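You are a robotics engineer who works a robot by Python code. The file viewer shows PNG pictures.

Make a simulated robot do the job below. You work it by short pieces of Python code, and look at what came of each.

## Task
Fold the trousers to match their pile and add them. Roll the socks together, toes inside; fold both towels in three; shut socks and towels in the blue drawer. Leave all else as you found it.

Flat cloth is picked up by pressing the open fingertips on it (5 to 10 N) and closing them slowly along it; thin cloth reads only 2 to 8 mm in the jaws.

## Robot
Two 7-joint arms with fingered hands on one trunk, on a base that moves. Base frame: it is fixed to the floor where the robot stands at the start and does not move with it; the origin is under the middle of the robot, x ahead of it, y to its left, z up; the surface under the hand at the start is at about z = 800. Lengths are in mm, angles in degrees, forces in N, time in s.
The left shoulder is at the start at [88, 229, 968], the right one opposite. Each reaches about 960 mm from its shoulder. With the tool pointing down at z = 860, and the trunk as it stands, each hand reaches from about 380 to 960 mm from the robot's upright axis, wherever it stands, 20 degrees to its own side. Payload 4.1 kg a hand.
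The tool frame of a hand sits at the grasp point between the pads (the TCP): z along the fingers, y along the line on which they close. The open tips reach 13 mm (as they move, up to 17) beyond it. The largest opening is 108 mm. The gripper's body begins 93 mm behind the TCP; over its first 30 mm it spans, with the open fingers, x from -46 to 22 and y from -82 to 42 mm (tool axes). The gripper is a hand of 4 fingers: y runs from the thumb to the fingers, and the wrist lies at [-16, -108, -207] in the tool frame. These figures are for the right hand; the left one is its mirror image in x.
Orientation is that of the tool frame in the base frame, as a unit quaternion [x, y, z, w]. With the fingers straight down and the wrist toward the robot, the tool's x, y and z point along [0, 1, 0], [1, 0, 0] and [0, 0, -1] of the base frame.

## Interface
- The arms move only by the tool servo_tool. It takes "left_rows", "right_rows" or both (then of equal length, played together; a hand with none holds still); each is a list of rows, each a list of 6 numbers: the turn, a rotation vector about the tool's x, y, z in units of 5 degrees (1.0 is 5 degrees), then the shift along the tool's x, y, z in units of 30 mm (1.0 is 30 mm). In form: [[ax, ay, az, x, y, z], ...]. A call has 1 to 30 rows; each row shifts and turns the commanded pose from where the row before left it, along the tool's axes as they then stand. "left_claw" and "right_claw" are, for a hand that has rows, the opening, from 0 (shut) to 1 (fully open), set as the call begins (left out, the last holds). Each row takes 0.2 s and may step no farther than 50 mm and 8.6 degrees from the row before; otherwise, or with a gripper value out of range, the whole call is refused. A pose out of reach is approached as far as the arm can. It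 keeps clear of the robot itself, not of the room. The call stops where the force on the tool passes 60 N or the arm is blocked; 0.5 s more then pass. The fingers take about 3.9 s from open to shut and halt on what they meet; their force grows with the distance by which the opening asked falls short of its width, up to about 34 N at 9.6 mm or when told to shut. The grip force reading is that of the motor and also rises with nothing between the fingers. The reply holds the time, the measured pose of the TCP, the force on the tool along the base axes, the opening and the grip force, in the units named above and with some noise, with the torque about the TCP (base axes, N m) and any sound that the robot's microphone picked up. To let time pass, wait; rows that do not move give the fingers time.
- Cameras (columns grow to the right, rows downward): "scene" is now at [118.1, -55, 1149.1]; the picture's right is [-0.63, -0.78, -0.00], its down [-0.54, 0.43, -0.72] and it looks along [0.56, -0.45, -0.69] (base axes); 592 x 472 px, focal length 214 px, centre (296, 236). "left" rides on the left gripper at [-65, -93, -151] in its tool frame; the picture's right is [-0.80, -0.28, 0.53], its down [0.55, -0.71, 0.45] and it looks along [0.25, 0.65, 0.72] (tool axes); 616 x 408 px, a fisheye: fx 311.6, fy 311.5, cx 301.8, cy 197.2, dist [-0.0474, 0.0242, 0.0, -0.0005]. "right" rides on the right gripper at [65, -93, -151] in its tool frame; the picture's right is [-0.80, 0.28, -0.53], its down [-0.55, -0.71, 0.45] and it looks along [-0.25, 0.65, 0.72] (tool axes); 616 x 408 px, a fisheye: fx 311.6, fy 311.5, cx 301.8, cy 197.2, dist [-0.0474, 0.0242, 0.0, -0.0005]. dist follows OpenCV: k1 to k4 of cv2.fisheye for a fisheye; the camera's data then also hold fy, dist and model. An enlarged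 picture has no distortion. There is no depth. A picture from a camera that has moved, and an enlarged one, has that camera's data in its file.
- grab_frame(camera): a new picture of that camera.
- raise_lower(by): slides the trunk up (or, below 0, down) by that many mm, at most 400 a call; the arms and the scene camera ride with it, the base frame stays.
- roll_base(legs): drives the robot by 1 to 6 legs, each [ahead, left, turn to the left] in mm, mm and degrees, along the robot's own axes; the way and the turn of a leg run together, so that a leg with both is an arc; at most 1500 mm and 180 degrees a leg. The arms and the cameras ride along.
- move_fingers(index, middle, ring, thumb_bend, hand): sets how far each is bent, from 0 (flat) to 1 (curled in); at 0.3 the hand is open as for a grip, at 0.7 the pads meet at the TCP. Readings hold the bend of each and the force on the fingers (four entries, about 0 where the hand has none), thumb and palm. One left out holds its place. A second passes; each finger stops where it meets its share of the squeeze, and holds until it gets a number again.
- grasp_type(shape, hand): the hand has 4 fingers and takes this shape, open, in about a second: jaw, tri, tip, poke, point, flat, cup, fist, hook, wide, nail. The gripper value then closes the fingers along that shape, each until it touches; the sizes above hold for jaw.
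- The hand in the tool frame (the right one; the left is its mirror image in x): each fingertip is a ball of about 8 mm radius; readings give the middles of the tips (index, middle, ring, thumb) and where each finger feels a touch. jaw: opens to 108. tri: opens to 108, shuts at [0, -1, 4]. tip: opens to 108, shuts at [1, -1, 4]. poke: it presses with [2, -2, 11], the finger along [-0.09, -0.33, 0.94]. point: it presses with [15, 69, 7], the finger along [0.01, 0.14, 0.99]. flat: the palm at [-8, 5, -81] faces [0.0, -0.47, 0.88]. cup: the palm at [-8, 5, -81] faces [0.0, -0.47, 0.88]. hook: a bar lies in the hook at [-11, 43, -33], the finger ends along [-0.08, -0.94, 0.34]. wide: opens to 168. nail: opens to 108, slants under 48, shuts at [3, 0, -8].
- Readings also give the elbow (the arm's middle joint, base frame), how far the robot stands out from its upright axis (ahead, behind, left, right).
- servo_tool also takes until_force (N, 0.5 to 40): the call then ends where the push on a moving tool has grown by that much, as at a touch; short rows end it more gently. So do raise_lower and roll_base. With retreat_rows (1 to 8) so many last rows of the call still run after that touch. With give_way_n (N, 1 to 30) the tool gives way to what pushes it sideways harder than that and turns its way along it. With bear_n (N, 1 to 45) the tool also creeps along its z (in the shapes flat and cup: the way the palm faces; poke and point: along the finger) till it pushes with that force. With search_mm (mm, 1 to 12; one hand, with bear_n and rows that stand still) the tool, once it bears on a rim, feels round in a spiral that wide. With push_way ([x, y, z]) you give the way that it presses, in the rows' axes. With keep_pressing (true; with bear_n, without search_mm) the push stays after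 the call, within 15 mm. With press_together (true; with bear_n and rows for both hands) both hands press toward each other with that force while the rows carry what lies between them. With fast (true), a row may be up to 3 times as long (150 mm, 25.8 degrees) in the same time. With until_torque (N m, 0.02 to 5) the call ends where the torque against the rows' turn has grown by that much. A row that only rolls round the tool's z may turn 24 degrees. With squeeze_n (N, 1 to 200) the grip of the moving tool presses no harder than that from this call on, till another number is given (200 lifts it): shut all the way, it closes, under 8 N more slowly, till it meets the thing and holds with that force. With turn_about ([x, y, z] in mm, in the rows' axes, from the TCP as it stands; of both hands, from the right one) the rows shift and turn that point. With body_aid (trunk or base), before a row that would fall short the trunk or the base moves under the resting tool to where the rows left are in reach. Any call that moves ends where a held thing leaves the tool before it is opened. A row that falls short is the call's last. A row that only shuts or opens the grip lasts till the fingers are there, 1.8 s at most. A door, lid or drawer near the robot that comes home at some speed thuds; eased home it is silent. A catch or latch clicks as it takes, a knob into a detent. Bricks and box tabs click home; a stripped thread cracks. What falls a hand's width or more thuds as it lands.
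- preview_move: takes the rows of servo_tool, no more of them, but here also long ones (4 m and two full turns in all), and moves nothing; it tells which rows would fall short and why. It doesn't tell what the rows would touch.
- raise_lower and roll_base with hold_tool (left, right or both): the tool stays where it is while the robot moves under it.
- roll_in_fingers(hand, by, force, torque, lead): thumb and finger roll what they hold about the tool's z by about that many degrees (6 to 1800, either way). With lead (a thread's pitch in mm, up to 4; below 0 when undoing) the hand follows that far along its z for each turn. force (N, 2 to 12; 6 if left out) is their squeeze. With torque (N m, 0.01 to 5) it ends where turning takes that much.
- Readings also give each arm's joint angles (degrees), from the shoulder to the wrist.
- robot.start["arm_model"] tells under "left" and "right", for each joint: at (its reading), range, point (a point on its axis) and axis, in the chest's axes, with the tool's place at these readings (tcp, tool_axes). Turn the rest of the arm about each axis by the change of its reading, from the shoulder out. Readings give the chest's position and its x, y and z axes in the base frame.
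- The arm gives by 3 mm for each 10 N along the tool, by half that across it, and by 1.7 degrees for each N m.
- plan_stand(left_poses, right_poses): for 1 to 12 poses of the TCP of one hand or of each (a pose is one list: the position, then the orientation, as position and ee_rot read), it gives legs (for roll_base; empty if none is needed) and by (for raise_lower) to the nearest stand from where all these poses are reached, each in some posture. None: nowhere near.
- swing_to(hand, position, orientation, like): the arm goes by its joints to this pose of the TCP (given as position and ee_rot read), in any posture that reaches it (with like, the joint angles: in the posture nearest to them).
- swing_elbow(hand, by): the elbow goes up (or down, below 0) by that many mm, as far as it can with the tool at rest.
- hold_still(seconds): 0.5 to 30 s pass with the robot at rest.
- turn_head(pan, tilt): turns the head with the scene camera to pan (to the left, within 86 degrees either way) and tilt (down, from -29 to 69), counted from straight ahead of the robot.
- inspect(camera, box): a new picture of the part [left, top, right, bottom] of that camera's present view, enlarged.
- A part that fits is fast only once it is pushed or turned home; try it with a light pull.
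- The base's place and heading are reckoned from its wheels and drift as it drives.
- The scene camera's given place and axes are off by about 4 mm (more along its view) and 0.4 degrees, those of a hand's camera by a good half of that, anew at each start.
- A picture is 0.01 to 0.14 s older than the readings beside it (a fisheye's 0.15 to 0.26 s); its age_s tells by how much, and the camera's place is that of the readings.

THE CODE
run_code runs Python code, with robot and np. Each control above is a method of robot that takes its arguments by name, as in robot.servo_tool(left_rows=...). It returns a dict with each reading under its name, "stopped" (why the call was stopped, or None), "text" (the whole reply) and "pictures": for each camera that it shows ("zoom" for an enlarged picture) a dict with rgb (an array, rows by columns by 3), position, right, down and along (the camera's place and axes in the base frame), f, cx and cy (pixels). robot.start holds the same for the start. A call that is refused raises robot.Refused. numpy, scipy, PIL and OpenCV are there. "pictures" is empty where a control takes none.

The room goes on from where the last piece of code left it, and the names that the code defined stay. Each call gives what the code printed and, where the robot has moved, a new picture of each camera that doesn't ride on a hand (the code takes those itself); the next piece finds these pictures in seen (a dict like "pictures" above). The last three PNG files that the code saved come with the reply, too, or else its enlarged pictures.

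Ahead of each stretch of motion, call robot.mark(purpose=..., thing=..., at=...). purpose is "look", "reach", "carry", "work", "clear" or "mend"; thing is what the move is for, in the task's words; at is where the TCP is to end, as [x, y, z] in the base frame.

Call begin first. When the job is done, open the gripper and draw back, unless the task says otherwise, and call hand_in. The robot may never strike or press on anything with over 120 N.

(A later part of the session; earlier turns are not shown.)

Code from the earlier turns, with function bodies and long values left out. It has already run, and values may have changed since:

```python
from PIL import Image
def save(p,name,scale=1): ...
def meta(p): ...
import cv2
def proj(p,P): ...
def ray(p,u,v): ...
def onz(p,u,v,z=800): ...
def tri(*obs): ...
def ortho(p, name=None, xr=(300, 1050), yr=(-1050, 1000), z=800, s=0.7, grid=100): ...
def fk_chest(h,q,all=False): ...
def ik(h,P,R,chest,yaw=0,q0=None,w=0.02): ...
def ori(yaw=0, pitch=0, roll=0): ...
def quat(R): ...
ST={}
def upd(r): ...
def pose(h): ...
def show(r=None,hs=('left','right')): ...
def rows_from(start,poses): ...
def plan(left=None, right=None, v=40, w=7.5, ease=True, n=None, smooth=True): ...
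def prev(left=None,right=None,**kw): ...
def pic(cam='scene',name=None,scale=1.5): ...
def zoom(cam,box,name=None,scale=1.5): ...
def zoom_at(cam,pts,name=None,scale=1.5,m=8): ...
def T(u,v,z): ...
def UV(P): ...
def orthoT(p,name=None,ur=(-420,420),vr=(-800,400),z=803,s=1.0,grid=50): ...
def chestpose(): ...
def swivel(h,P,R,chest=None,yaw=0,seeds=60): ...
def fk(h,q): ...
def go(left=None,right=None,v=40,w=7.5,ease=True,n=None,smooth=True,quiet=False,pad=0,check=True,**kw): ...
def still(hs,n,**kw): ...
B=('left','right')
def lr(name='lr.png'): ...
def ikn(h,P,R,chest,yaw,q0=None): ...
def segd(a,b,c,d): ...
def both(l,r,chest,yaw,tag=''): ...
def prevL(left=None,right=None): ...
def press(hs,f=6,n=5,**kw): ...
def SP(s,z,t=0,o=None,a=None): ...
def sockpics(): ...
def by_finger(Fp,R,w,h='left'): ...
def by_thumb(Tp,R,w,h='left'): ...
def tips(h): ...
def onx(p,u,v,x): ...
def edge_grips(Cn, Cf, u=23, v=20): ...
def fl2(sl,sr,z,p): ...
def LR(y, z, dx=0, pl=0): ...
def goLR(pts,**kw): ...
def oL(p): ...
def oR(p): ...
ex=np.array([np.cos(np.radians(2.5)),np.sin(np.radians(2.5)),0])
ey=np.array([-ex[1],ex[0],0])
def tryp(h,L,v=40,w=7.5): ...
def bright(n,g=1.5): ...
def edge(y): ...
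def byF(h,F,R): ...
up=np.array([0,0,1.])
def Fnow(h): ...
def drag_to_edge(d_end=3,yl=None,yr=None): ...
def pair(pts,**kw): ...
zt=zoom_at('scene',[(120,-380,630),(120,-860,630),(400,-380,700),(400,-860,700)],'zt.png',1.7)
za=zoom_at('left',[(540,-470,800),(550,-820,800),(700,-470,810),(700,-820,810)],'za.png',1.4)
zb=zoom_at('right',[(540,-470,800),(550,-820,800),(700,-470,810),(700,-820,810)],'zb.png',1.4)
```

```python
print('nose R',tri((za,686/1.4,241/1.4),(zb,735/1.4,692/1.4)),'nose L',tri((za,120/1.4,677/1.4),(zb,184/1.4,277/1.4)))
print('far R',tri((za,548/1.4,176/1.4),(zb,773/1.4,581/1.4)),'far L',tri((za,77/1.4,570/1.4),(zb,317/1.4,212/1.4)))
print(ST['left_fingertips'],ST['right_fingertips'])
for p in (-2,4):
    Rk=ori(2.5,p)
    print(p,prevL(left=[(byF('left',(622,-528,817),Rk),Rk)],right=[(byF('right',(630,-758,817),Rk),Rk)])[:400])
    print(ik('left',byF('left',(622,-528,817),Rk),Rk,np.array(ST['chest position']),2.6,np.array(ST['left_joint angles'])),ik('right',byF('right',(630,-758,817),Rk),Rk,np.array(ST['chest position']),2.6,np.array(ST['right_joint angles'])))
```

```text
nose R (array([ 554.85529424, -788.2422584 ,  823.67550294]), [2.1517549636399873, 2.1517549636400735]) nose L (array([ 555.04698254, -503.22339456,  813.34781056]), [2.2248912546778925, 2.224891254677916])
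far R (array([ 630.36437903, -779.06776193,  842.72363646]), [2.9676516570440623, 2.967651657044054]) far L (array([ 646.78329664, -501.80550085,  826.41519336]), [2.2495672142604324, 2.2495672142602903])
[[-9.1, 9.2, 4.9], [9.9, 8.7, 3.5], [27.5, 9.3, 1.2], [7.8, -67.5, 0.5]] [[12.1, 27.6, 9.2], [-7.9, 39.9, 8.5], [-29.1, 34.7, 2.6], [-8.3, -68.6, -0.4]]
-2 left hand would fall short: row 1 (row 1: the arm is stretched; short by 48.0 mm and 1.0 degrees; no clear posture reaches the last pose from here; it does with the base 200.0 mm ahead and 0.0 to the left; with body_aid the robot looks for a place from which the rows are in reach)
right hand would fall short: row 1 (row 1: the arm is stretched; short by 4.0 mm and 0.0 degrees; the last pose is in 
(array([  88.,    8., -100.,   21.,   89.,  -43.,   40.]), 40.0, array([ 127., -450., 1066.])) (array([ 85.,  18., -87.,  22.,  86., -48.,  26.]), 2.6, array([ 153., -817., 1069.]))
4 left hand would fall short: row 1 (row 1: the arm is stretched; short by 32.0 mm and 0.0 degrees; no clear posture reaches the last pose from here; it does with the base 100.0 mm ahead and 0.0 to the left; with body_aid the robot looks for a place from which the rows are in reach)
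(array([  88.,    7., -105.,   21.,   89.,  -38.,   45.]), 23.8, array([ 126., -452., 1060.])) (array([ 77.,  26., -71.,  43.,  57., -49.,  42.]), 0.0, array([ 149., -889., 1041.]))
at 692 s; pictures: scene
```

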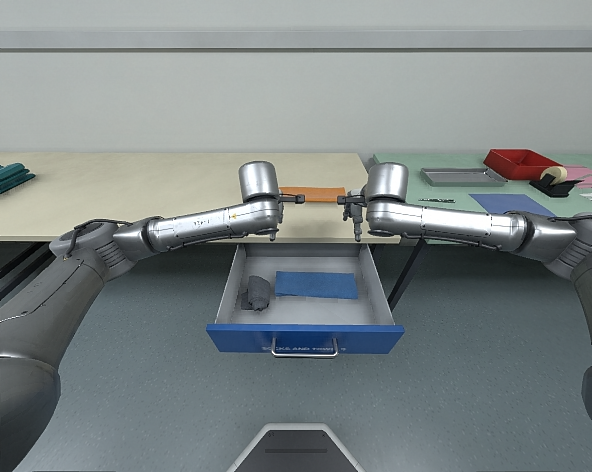

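```python
ch=np.array(ST['chest position'])+90*ex
Rk=ori(2.5,52)
print(ik('left',(345,-528,810),Rk,ch,2.6,np.array([53,36,-84,106,-28,-82,103.])),ik('right',(355,-758,810),Rk,ch,2.6,np.array([43,52,-76,112,-32,-70,105.])))
robot.mark(purpose='reach',thing='orange towel',at=[612,-528,821])
r=robot.roll_base(legs=[[90,0,0]]); show(r)
R0=ori(2.5,-2)
r=go(left=[(byF('left',(560,-528,868),R0),R0),(byF('left',(615,-528,842),R0),R0)],right=[(byF('right',(570,-758,868),R0),R0),(byF('right',(625,-758,842),R0),R0)],v=40)
print(tips('left'),tips('right'))
a,b=lr()
o2=ortho(a,None,xr=(520,720),yr=(-830,-450),z=809,s=2.2,grid=20)
o3=ortho(b,None,xr=(520,720),yr=(-830,-450),z=809,s=2.2,grid=20)
Image.fromarray(np.vstack([o2,o3])).save('o.png')
```

```text
(array([ 46.,  38., -89., 116., -42., -93., 103.]), 0.0, array([  94., -190.,  882.])) (array([ 35.,  52., -79., 120., -48., -80., 105.]), 0.0, array([   62., -1108.,   897.]))
l [ 412.1 -526.2  891.8] yaw 2.7 z [ 0.07  0.   -1.  ] F [-1.4, 0.3, -1.2] w 63.4 gf 0.0 q [65, 39, -60, 116, 36, -94, 80] el [164.0, -210.0, 1001.0]
r [ 421.  -755.4  891. ] yaw 2.7 z [ 0.07  0.   -1.  ] F [-0.6, -1.2, -1.2] w 64.0 gf 0.0 q [66, 58, -66, 123, 42, -81, 81] el [157.0, -1088.0, 1058.0]
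t 693.0 base [-238.5, -617.6, 3.0] chest [-240.6, -619.9, 1088.8]
  > left joints allow a turn about the tool's z of: [50.0, -40.0]
  > right joints allow a turn about the tool's z of: [50.0, -50.0]
l [ 608.6 -529.7  844.3] yaw 2.3 z [-0.04  0.   -1.  ] F [-2.0, 1.0, -2.1] w 63.2 gf 0.1 q [76, 21, -63, 58, 48, -69, 53] el [210.0, -341.0, 1031.0]
r [ 618.6 -757.8  844.4] yaw 2.7 z [-0.04 -0.   -1.  ] F [-2.6, 0.7, -0.2] w 64.0 gf 0.1 q [74, 38, -68, 69, 56, -64, 52] el [223.0, -961.0, 1051.0]
t 694.8 base [-238.5, -617.5, 3.0] chest [-237.1, -619.8, 1088.7]
[[ 618.5 -537.4  839.9]
 [ 616.8 -519.5  840.5]
 [ 616.7 -501.9  842.8]
 [ 541.3 -524.6  847.7]] [[ 627.6 -749.1  839.1]
 [ 627.9 -767.   840.5]
 [ 628.6 -786.   842.9]
 [ 550.5 -769.3  847.6]]
at 695 s; pictures: scene, lr.png, o.png
```

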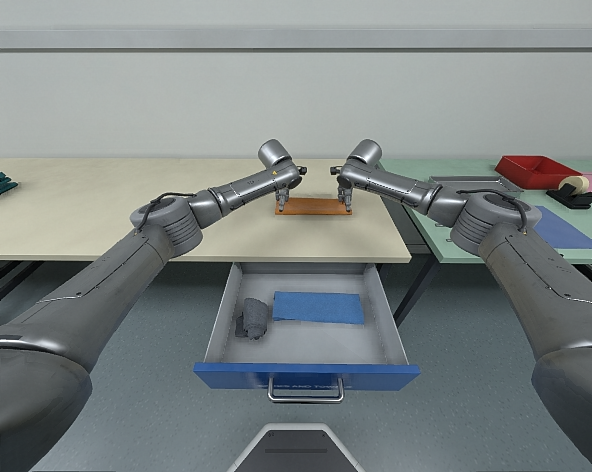

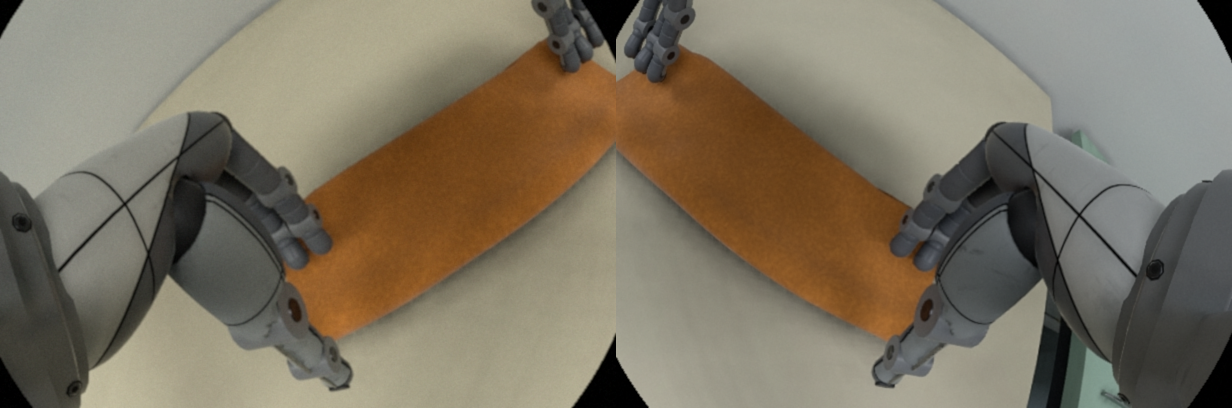

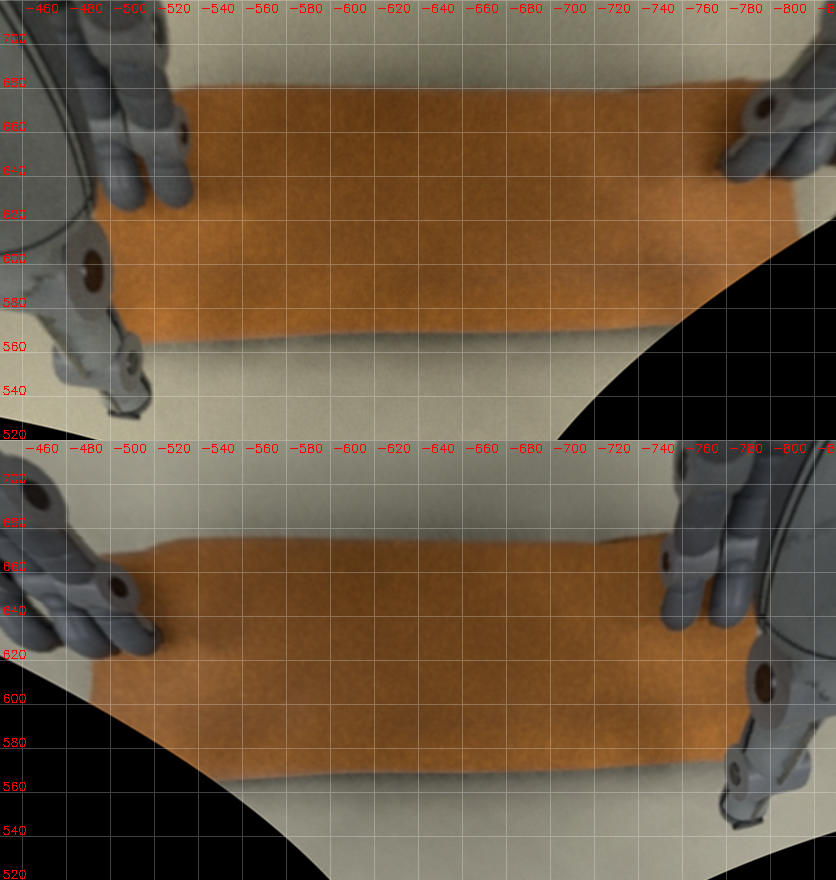

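```python
ze=zoom_at('scene',[(330,-450,800),(330,-850,800),(400,-450,800),(400,-850,800)],'ze.png',1.2)
o=ortho(ze,None,xr=(335,385),yr=(-800,-500),z=800,s=4,grid=0).astype(float).mean(2)
for y in (-530,-650,-770):
    c=int((-500-y)*4); col=o[:,max(0,c-30):c+30].mean(1); g=np.diff(col); i=np.argmin(g); print(y,385-(i+1)/4,edge(y))
FL=np.array([621.5,-531,817.]); FR=np.array([631,-762,817.])
r=go(left=[(byF('left',FL+up*3,R0),R0)],right=[(byF('right',FR+up*3,R0),R0)],v=10,quiet=True)
r=press(B,5)
print(tips('left'),tips('right'))
a,b=lr()
```

```text
-530 351.75 352.9902
-650 335.5 358.2822
-770 340.75 363.5742
  > left joints allow a turn about the tool's z of: [40.0, -40.0]
  > right joints allow a turn about the tool's z of: [50.0, -50.0]
l [ 612.6 -532.   820.3] yaw 2.4 z [-0.02  0.   -1.  ] F [-1.3, -0.9, 5.2] w 62.8 gf 0.2 q [75, 19, -63, 55, 46, -66, 54] el [208.0, -349.0, 1018.0]
r [ 621.6 -761.6  821.9] yaw 2.7 z [-0.03  0.   -1.  ] F [0.5, -0.1, 3.5] w 63.6 gf 0.1 q [72, 37, -68, 67, 54, -61, 52] el [222.0, -959.0, 1037.0]
t 697.9 base [-238.5, -617.5, 3.0] chest [-238.4, -619.8, 1088.8]
[[ 621.5 -539.6  815.6]
 [ 620.4 -521.4  816.3]
 [ 621.3 -504.5  818.9]
 [ 544.4 -526.2  822.8]] [[ 630.7 -752.9  816.7]
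 [ 630.9 -770.8  818.1]
 [ 631.6 -789.8  820.4]
 [ 553.5 -773.1  824.3]]
at 698 s; pictures: scene, ze.png, lr.png
```

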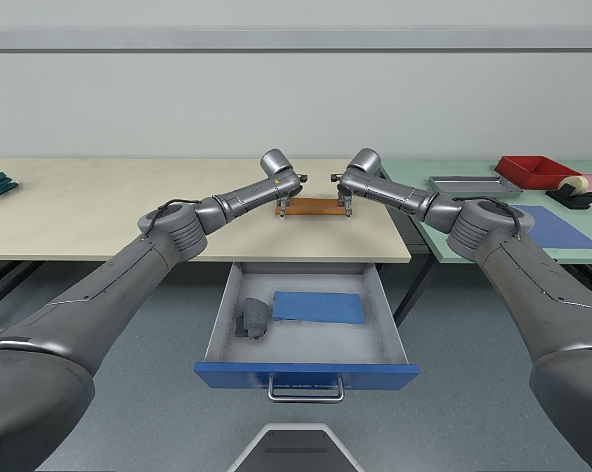

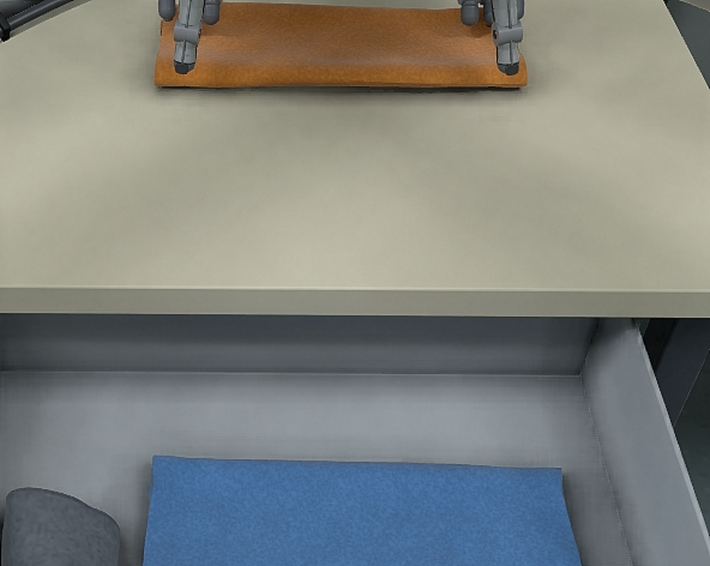

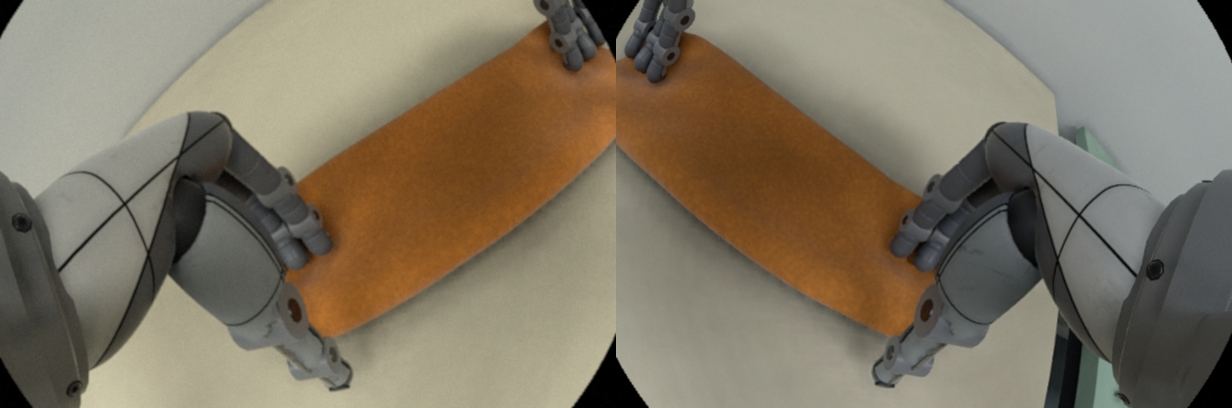

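```python
def fpair(d,p,dz=0,ym=None,D=None,z=None):
    Rk=ori(2.5,p); M=np.array([edge(ym)-1+d,ym,z+dz])
    return (byF('left',M+D/2*ey,Rk),Rk),(byF('right',M-D/2*ey,Rk),Rk)
fl,fr=Fnow('left'),Fnow('right'); D=np.linalg.norm((fl-fr)[:2]); zz=(fl[2]+fr[2])/2
robot.mark(purpose='carry',thing='orange towel',at=[350,-540,810])
W=[fpair(160,-2,0,-650,D,zz),fpair(62,3,0,-655,D,zz)]
r=go(left=[w[0] for w in W],right=[w[1] for w in W],v=22,bear_n=5)
fl,fr=Fnow('left'),Fnow('right'); print(fl,fr)
W=[fpair(d,p,dz,-656,D,0) for d,p,dz in [(42,14,-0.2),(22,31,-0.6),(0,50,-1.2)]]
r=go(left=[(w[0][0]+up*fl[2],w[0][1]) for w in W],right=[(w[1][0]+up*fr[2],w[1][1]) for w in W],v=12,w=5.5,pad=1)
print(tips('left'),tips('right'),edge(-540),edge(-771))
za=zoom('left',[250,130,470,350],'za.png',1.2); zb=zoom('right',[146,130,366,350],'zb.png',1.2)
zt=zoom_at('scene',[(300,-480,800),(300,-830,800),(450,-480,830),(450,-830,830)],'zt.png',1.5)
```

```text
> left joints allow a turn about the tool's z of: [240.0, -90.0]
  > right joints allow a turn about the tool's z of: [90.0, -240.0]
l [ 405.4 -541.4  819.2] yaw 2.8 z [ 0.05 -0.   -1.  ] F [0.6, 0.1, 5.8] w 63.6 gf 0.0 q [57, 34, -62, 112, 28, -92, 79] el [148.0, -228.0, 940.0]
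r [ 415.8 -769.1  819.7] yaw 2.0 z [ 0.05  0.   -1.  ] F [1.7, 0.1, 7.3] w 64.2 gf 0.1 q [56, 56, -65, 120, 33, -79, 79] el [139.0, -1093.0, 1001.0]
t 700.6 base [-238.5, -617.5, 3.0] chest [-239.9, -619.6, 1088.9]
[ 414.45 -539.9   815.85] [ 425.2  -769.65  815.85]
  > left joints allow a turn about the tool's z of: [150.0, -60.0]
  > right joints allow a turn about the tool's z of: [60.0, -130.0]
l [ 342.6 -542.2  809. ] yaw 2.5 z [ 0.77  0.04 -0.64] F [2.8, 0.6, 3.5] w 66.0 gf 0.1 q [44, 35, -84, 115, -42, -91, 98] el [80.0, -203.0, 863.0]
r [ 351.6 -772.1  809.5] yaw 2.5 z [ 0.77  0.03 -0.64] F [-3.6, -0.3, 5.7] w 65.6 gf 0.1 q [31, 54, -74, 122, -46, -76, 102] el [39.0, -1119.0, 890.0]
t 703.2 base [-238.5, -617.5, 3.0] chest [-241.1, -619.7, 1089.1]
[[ 353.7 -551.1  813.3]
 [ 353.9 -531.4  815. ]
 [ 348.7 -514.8  816. ]
 [ 298.1 -535.1  757.4]] [[ 361.8 -762.6  814.4]
 [ 363.7 -781.2  815.6]
 [ 360.2 -800.4  816.7]
 [ 307.6 -782.5  757.2]] 353.4312 363.6183
at 703 s; pictures: scene, za.png, zb.png, zt.png
```

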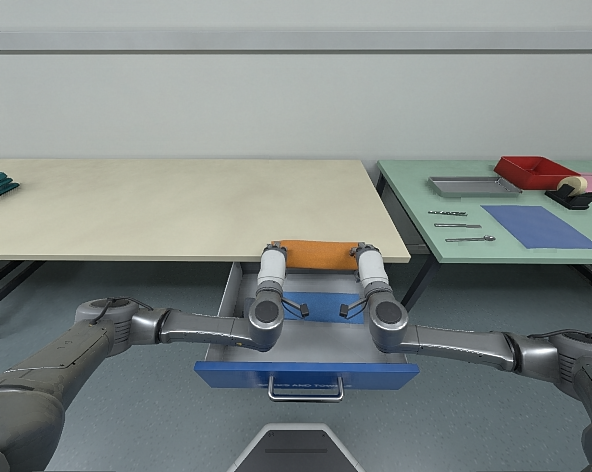

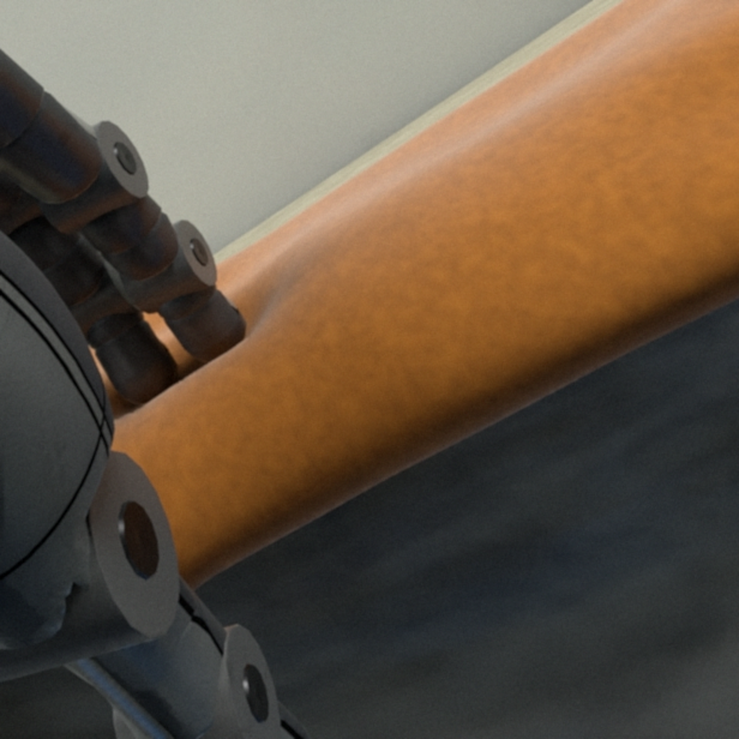

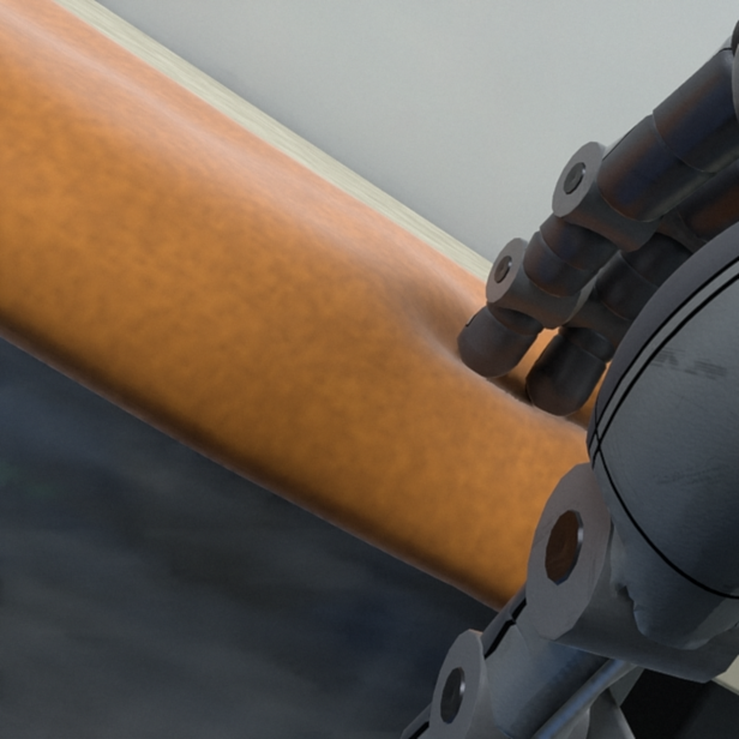

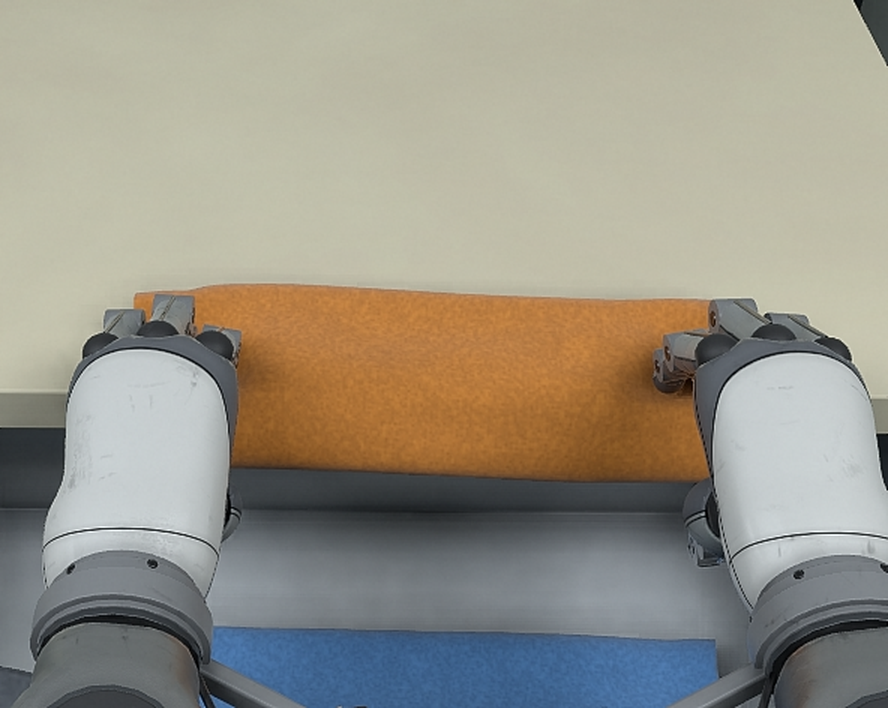

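```python
for nm,cam,uv,uvs in [('L',za,(260/1.2,549/1.2),(260/1.5,467/1.5)),('R',zb,(440/1.2,576/1.2),(660/1.5,481/1.5))]:
    print(nm,[onx(cam,*uv,x).round(0) for x in (305,315,325,335)],[onx(zt,*uvs,x).round(0) for x in (305,315,325,335)])
```

```text
L [array([ 305., -555.,  784.]), array([ 315., -550.,  780.]), array([ 325., -546.,  776.]), array([ 335., -542.,  772.])] [array([ 305., -573.,  805.]), array([ 315., -572.,  793.]), array([ 325., -571.,  781.]), array([ 335., -570.,  769.])]
R [array([ 305., -763.,  784.]), array([ 315., -767.,  781.]), array([ 325., -770.,  777.]), array([ 335., -774.,  773.])] [array([ 305., -752.,  807.]), array([ 315., -755.,  795.]), array([ 325., -759.,  783.]), array([ 335., -762.,  771.])]
at 703 s; pictures: none, as the robot has not moved
```

```python
robot.mark(purpose='mend',thing='orange towel',at=[360,-541,809])
pl,pr=pose('left')[0],pose('right')[0]
r=go(left=[(pl+17*ex+up*0.6,None)],right=[(pr+17*ex+up*0.6,None)],n=4,ease=False,pad=1)
print(tips('left'),tips('right'))
za=zoom('left',[250,130,470,350],'za.png',1.0); zb=zoom('right',[146,130,366,350],'zb.png',1.0)
zt=zoom_at('scene',[(300,-480,800),(300,-830,800),(450,-480,830),(450,-830,830)],'zt.png',1.5)
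```

```text
> left joints allow a turn about the tool's z of: [150.0, -70.0]
  > right joints allow a turn about the tool's z of: [60.0, -350.0]
l [ 358.7 -541.4  809.9] yaw 2.3 z [ 0.77  0.03 -0.64] F [-2.4, 0.0, 3.8] w 64.4 gf 0.1 q [44, 35, -83, 113, -41, -89, 98] el [84.0, -203.0, 866.0]
r [ 367.3 -770.8  810.4] yaw 2.6 z [ 0.76  0.03 -0.64] F [-4.4, -2.0, 7.0] w 64.4 gf 0.0 q [32, 53, -73, 120, -45, -75, 102] el [46.0, -1115.0, 891.0]
t 704.8 base [-238.5, -617.5, 3.0] chest [-241.9, -619.9, 1089.1]
[[ 369.4 -549.9  814.2]
 [ 367.5 -530.9  815.1]
 [ 364.9 -514.1  816.9]
 [ 314.2 -534.2  758.4]] [[ 377.  -761.6  814.6]
 [ 377.2 -780.3  814.9]
 [ 375.9 -799.1  817.5]
 [ 323.3 -781.3  758.2]]
at 705 s; pictures: scene, za.png, zb.png, zt.png
```

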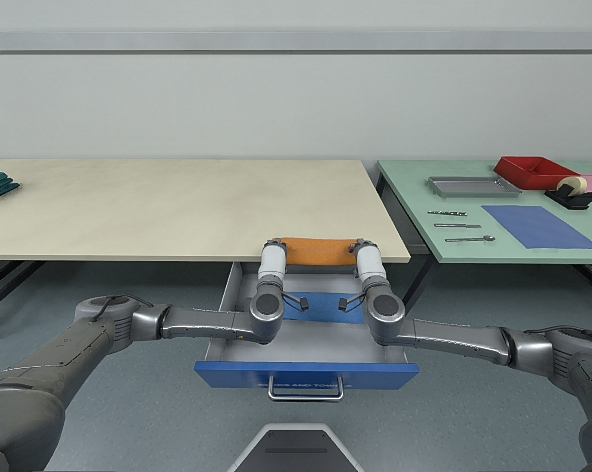

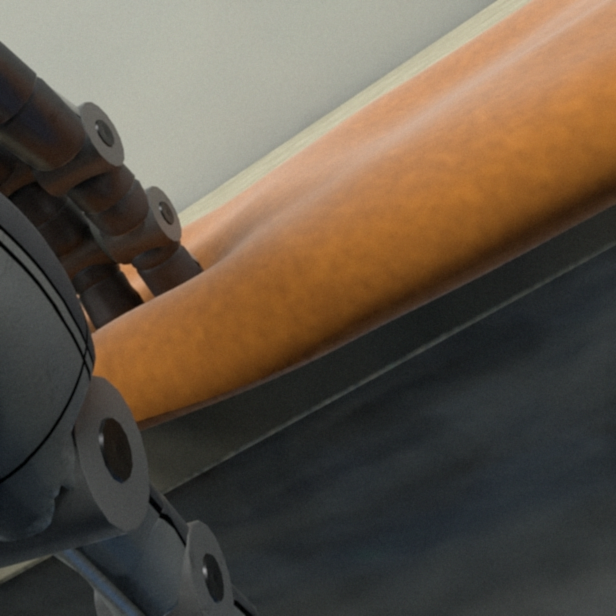

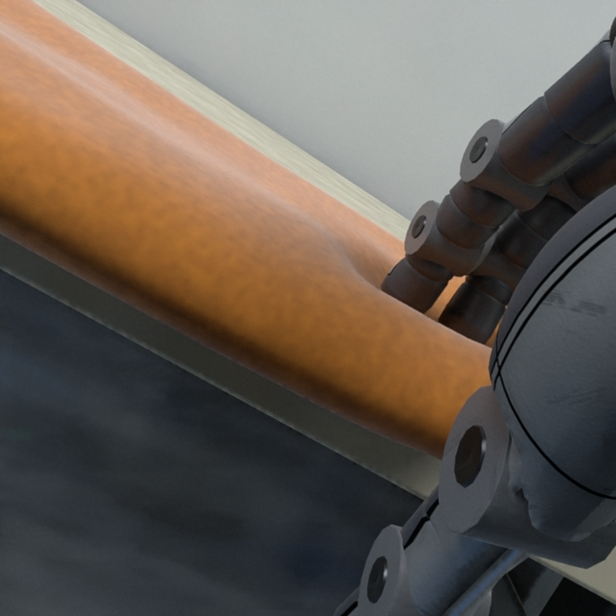

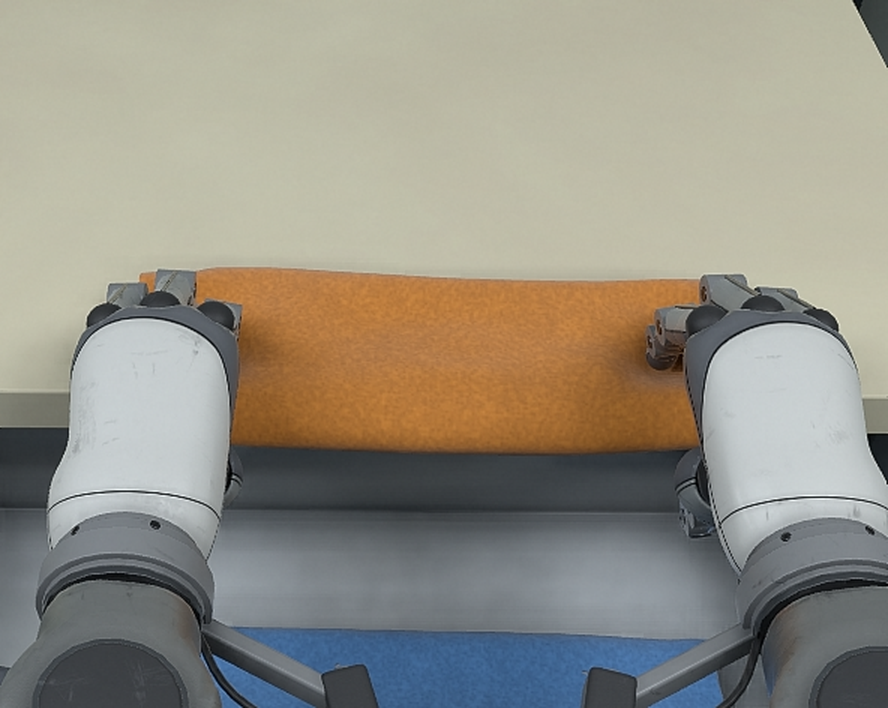

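```python
for nm,cam,uv,uvs in [('L',za,(150,426),(240/1.5,445/1.5)),('R',zb,(435,456),(690/1.5,449/1.5))]:
    print(nm,[onx(cam,*uv,x).round(0) for x in (315,325,335,345)],[onx(zt,*uvs,x).round(0) for x in (315,325,335,345)])
for h in B:
    r=robot.move_fingers(hand=h,thumb_bend=0.52); upd(r)
print(tips('left'),tips('right'))
za=zoom('left',[250,150,450,350],'za.png',1.2); zb=zoom('right',[166,150,366,350],'zb.png',1.2)
```

```text
L [array([ 315., -549.,  798.]), array([ 325., -544.,  796.]), array([ 335., -539.,  793.]), array([ 345., -534.,  790.])] [array([ 315., -563.,  808.]), array([ 325., -562.,  796.]), array([ 335., -561.,  784.]), array([ 345., -560.,  773.])]
R [array([ 315., -768.,  797.]), array([ 325., -772.,  794.]), array([ 335., -777.,  791.]), array([ 345., -781.,  788.])] [array([ 315., -765.,  818.]), array([ 325., -769.,  806.]), array([ 335., -772.,  795.]), array([ 345., -776.,  783.])]
[[ 369.4 -549.8  814.2]
 [ 367.5 -530.8  815.1]
 [ 364.9 -514.   816.9]
 [ 339.7 -538.8  782.7]] [[ 377.1 -761.6  814.6]
 [ 377.3 -780.3  814.9]
 [ 376.  -799.1  817.5]
 [ 348.2 -774.9  782.8]]
at 707 s; pictures: scene, za.png, zb.png
```

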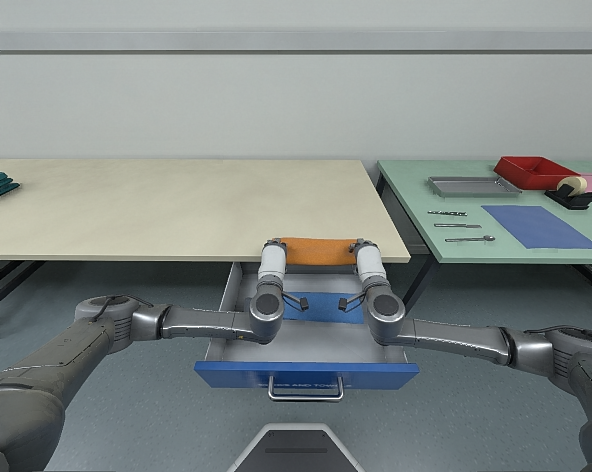

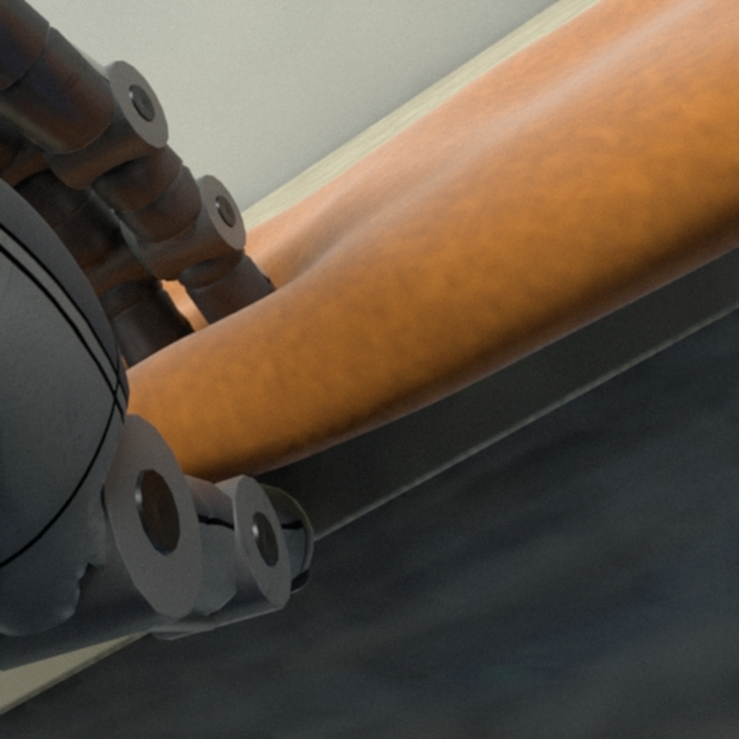

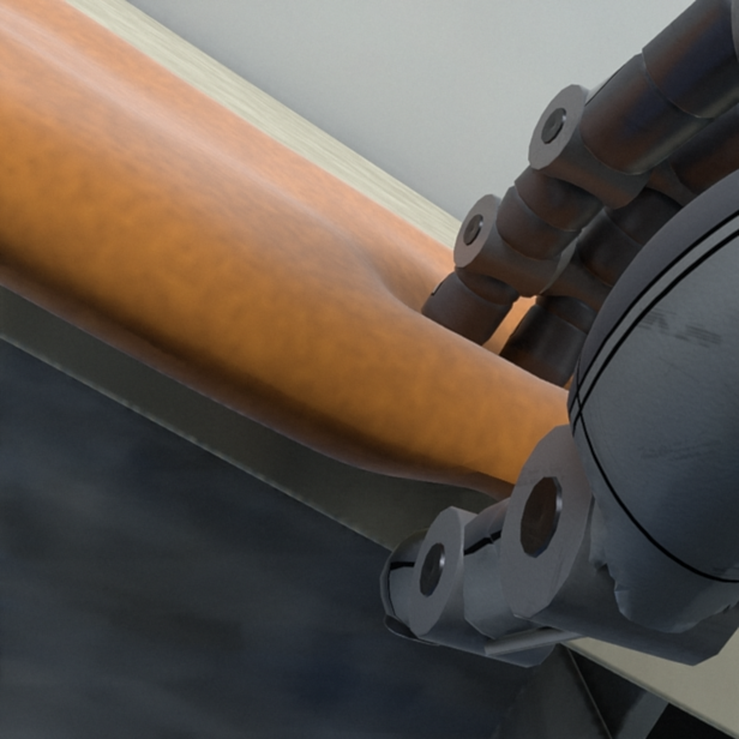

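```python
robot.mark(purpose='carry',thing='orange towel',at=[346,-541,809])
pl,pr=pose('left')[0],pose('right')[0]
r=go(left=[(pl-13*ex,None)],right=[(pr-12*ex,None)],n=3,ease=False,quiet=True)
for h in B:
    r=robot.move_fingers(hand=h,thumb_bend=0.7); upd(r)
print(tips('left'),tips('right'))
r=still(B,3,left_claw=0,right_claw=0,squeeze_n=18)
print(tips('left'),tips('right'))
za=zoom('left',[250,150,450,350],'za.png',1.2); zb=zoom('right',[166,150,366,350],'zb.png',1.2)
```

```text
[[ 360.3 -550.3  816. ]
 [ 359.  -531.4  815.8]
 [ 354.6 -514.9  816.5]
 [ 341.5 -542.2  795.2]] [[ 369.3 -762.1  815.5]
 [ 369.9 -781.5  816.7]
 [ 365.1 -800.   816.9]
 [ 350.6 -772.4  794.4]]
  > left joints allow a turn about the tool's z of: [150.0, -60.0]
  > right joints allow a turn about the tool's z of: [60.0, -130.0]
l [ 346.3 -542.3  810.2] yaw 2.3 z [ 0.77  0.03 -0.64] F [2.1, -0.1, 3.3] w 3.8 gf 18.0 q [44, 35, -84, 115, -42, -90, 98] el [81.0, -203.0, 864.0]
r [ 356.7 -772.3  811.4] yaw 2.4 z [ 0.77  0.03 -0.64] F [-1.4, -1.7, 7.6] w 0.0 gf 18.1 q [31, 53, -73, 122, -46, -76, 102] el [40.0, -1118.0, 889.0]
t 710.9 base [-238.5, -617.5, 3.0] chest [-241.3, -620.0, 1089.2]
    left finger forces [0.1, 0.0, 0.0, 0.1, 0.1, 0.0] tips [[-9.1, 11.5, 4.5], [9.2, 11.3, 3.5], [26.9, 6.5, 1.0], [-1.0, -10.1, 3.3]]
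    right finger forces [0.1, 0.0, 0.1, 0.0, 0.0, 0.1] tips [[10.0, 10.2, 5.9], [-8.4, 11.9, 5.6], [-27.7, 4.6, 1.0], [0.4, -8.6, 3.6]]
[[ 357.5 -551.   816.1]
 [ 355.8 -532.7  816.7]
 [ 350.1 -515.2  814.7]
 [ 342.4 -543.4  800.3]] [[ 367.3 -761.8  815.4]
 [ 369.  -780.2  817. ]
 [ 361.6 -799.8  814.4]
 [ 354.  -772.1  802.5]]
at 711 s; pictures: scene, za.png, zb.png
```

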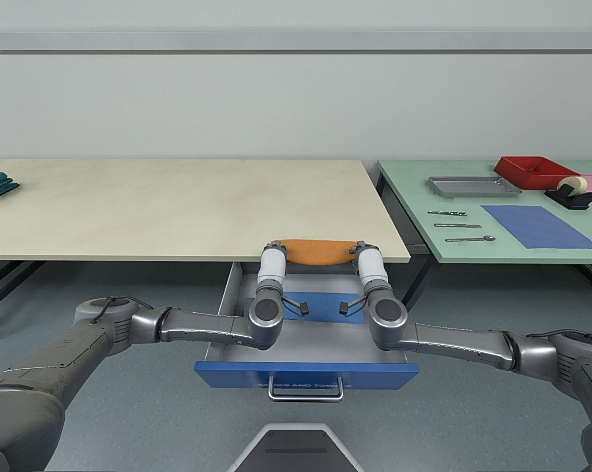

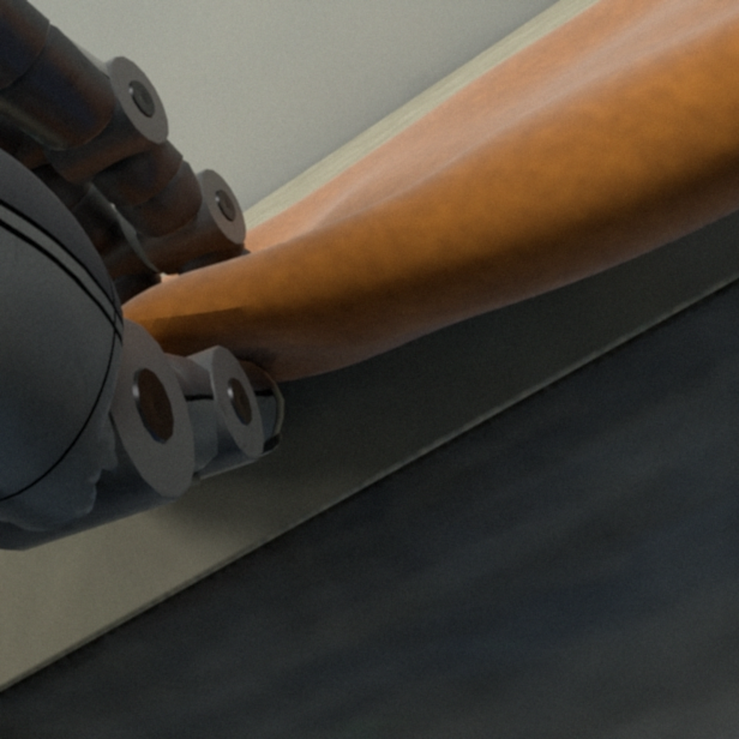

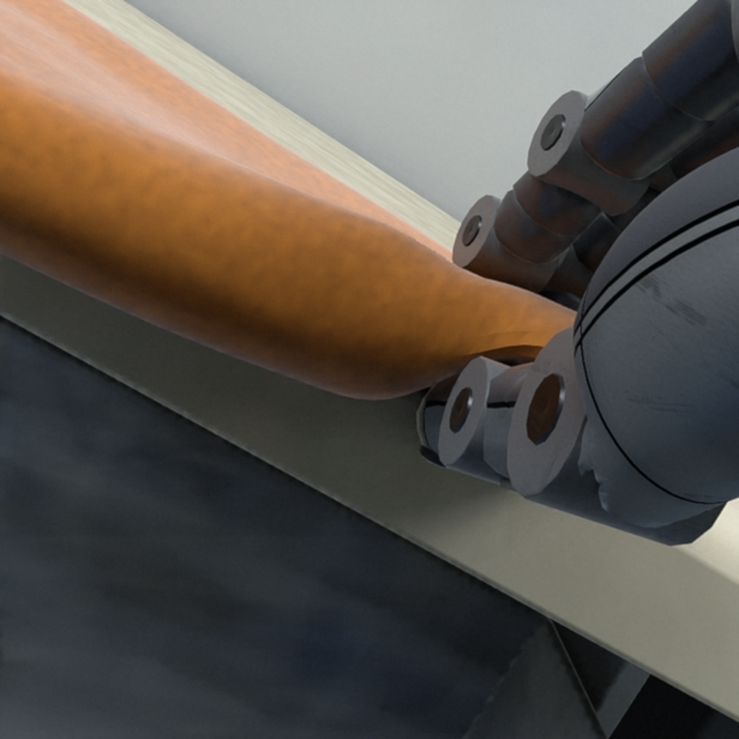

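```python
pl,pr=pose('left')[0],pose('right')[0]; HD=np.linalg.norm(pl-pr)/2; print(HD)
robot.mark(purpose='carry',thing='orange towel',at=[163,-668,648])
r=pair([(345,-657,832,47),(330,-658,868,30),(300,-660,868,0),(268,-662,830,-24)],v=28,w=7,quiet=True)
r=robot.roll_base(legs=[[-98,0,-0.4]]); show(r)
r=pair([(140,-668,775,-34),(122,-669,730,-38)],v=22,w=6,pad=1)
zt=zoom_at('scene',[(60,-480,630),(60,-850,630),(330,-480,760),(330,-850,760)],'zt.png',1.5)
a,b=lr()
```

```text
115.11906879400996
l [ 167.8 -556.1  826.7] yaw 2.0 z [-0.41 -0.01 -0.91] F [-3.4, -0.4, -2.0] w 2.6 gf 17.9 q [61, 38, -59, 126, 63, -104, 90] el [62.0, -219.0, 976.0]
r [ 175.2 -786.1  826.4] yaw 2.1 z [-0.41 -0.01 -0.91] F [-0.2, 1.2, -1.5] w 0.0 gf 17.4 q [55, 59, -55, 133, 67, -95, 80] el [28.0, -1117.0, 1015.0]
t 715.8 base [-338.3, -624.9, 2.4] chest [-335.6, -624.7, 1088.1]
  > left joints allow a turn about the tool's z of: [230.0, -130.0]
  > right joints allow a turn about the tool's z of: [140.0, -230.0]
l [ 116.6 -553.8  730.1] yaw 2.3 z [-0.61 -0.03 -0.79] F [-5.8, -2.8, -1.1] w 1.2 gf 18.5 q [58, 39, -69, 122, 68, -94, 90] el [47.0, -209.0, 953.0]
r [ 126.7 -783.7  730.1] yaw 2.5 z [-0.62 -0.03 -0.79] F [-1.4, 2.0, -0.5] w 0.0 gf 17.9 q [48, 54, -61, 127, 68, -92, 78] el [17.0, -1107.0, 963.0]
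t 717.9 base [-338.3, -624.9, 2.4] chest [-336.2, -624.7, 1087.1]
at 718 s; pictures: scene, zt.png, lr.png
```

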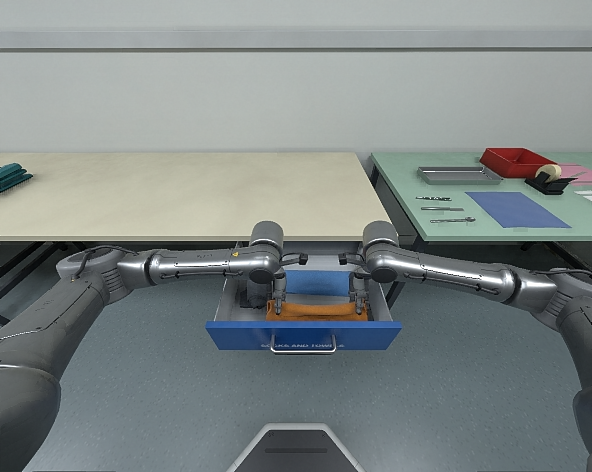

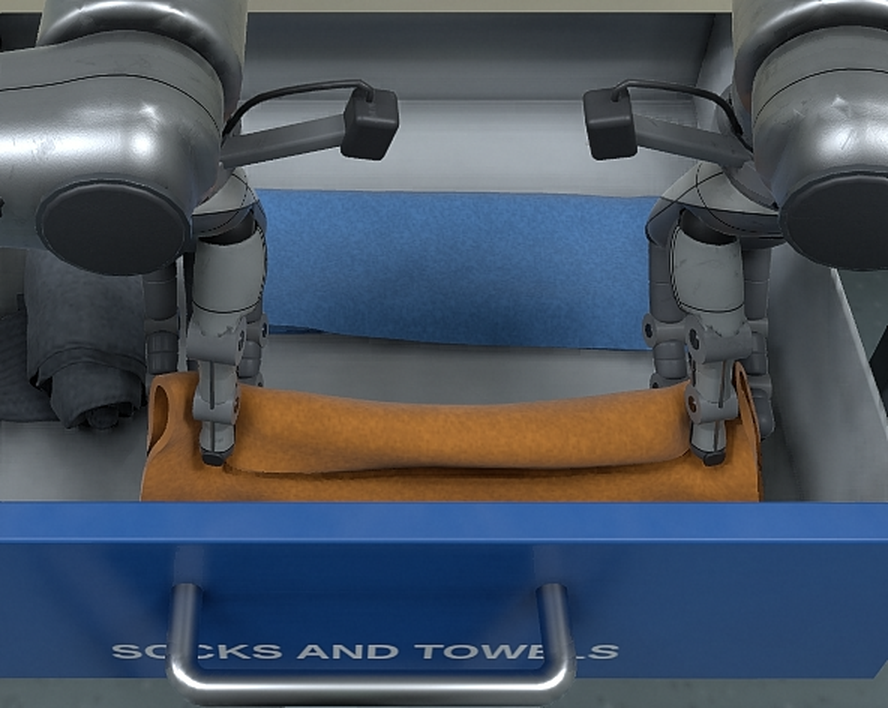

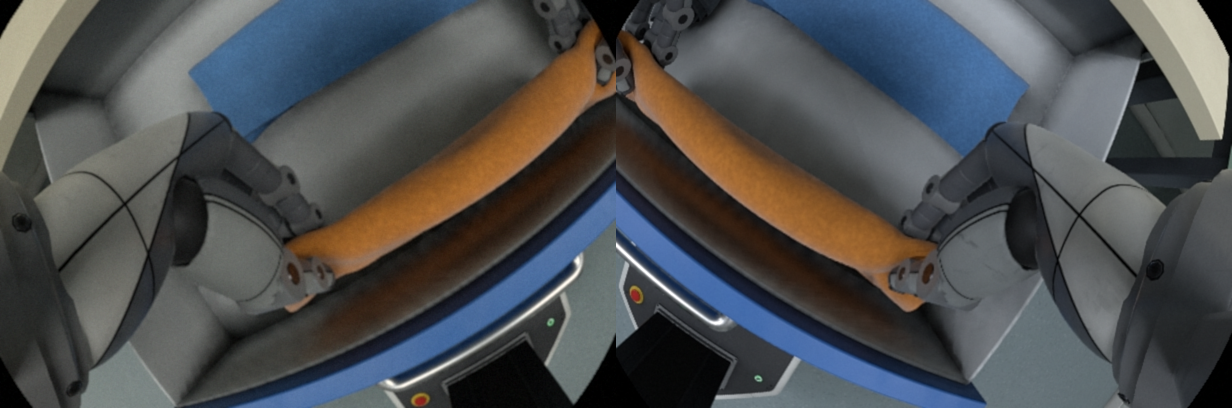

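```python
za=zoom('left',[270,20,616,340],'za.png',1.5); zb=zoom('right',[0,20,346,340],'zb.png',1.5)
zt=zoom_at('scene',[(90,-500,690),(90,-830,690),(150,-500,770),(150,-830,770)],'zt.png',1.8)
def edges_in_plane(p,y0,xr=(60,220),z=720):
    xs=np.arange(*xr,0.5); uv=proj(p,np.stack([xs,np.full_like(xs,y0),np.full_like(xs,z)],-1)).astype('float32')-0.5
    c=cv2.remap(np.ascontiguousarray(p['rgb']),uv[None,:,0],uv[None,:,1],cv2.INTER_LINEAR)[0].astype(float)
    m=(c[:,0]>1.6*c[:,2])&(c[:,0]>95); i=np.where(m)[0]
    return (xs[i[0]],xs[i[-1]]) if len(i) else None
for y0 in (-610,-668,-730):
    print(y0,'L',edges_in_plane(za,y0),'R',edges_in_plane(zb,y0),'S',edges_in_plane(zt,y0))
print(za['position'],zb['position'],zt['position'])
```

```text
-610 L (np.float64(95.5), np.float64(126.5)) R (np.float64(94.0), np.float64(122.5)) S (np.float64(85.5), np.float64(137.0))
-668 L (np.float64(92.5), np.float64(124.5)) R (np.float64(92.0), np.float64(120.5)) S (np.float64(88.0), np.float64(135.5))
-730 L (np.float64(95.5), np.float64(132.5)) R (np.float64(96.0), np.float64(131.0)) S (np.float64(91.0), np.float64(142.0))
[ 140.3 -616.8  907.1] [ 143.7 -718.   906.9] [-200.8 -618.8 1303.4]
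at 718 s; pictures: za.png, zb.png, zt.png
```

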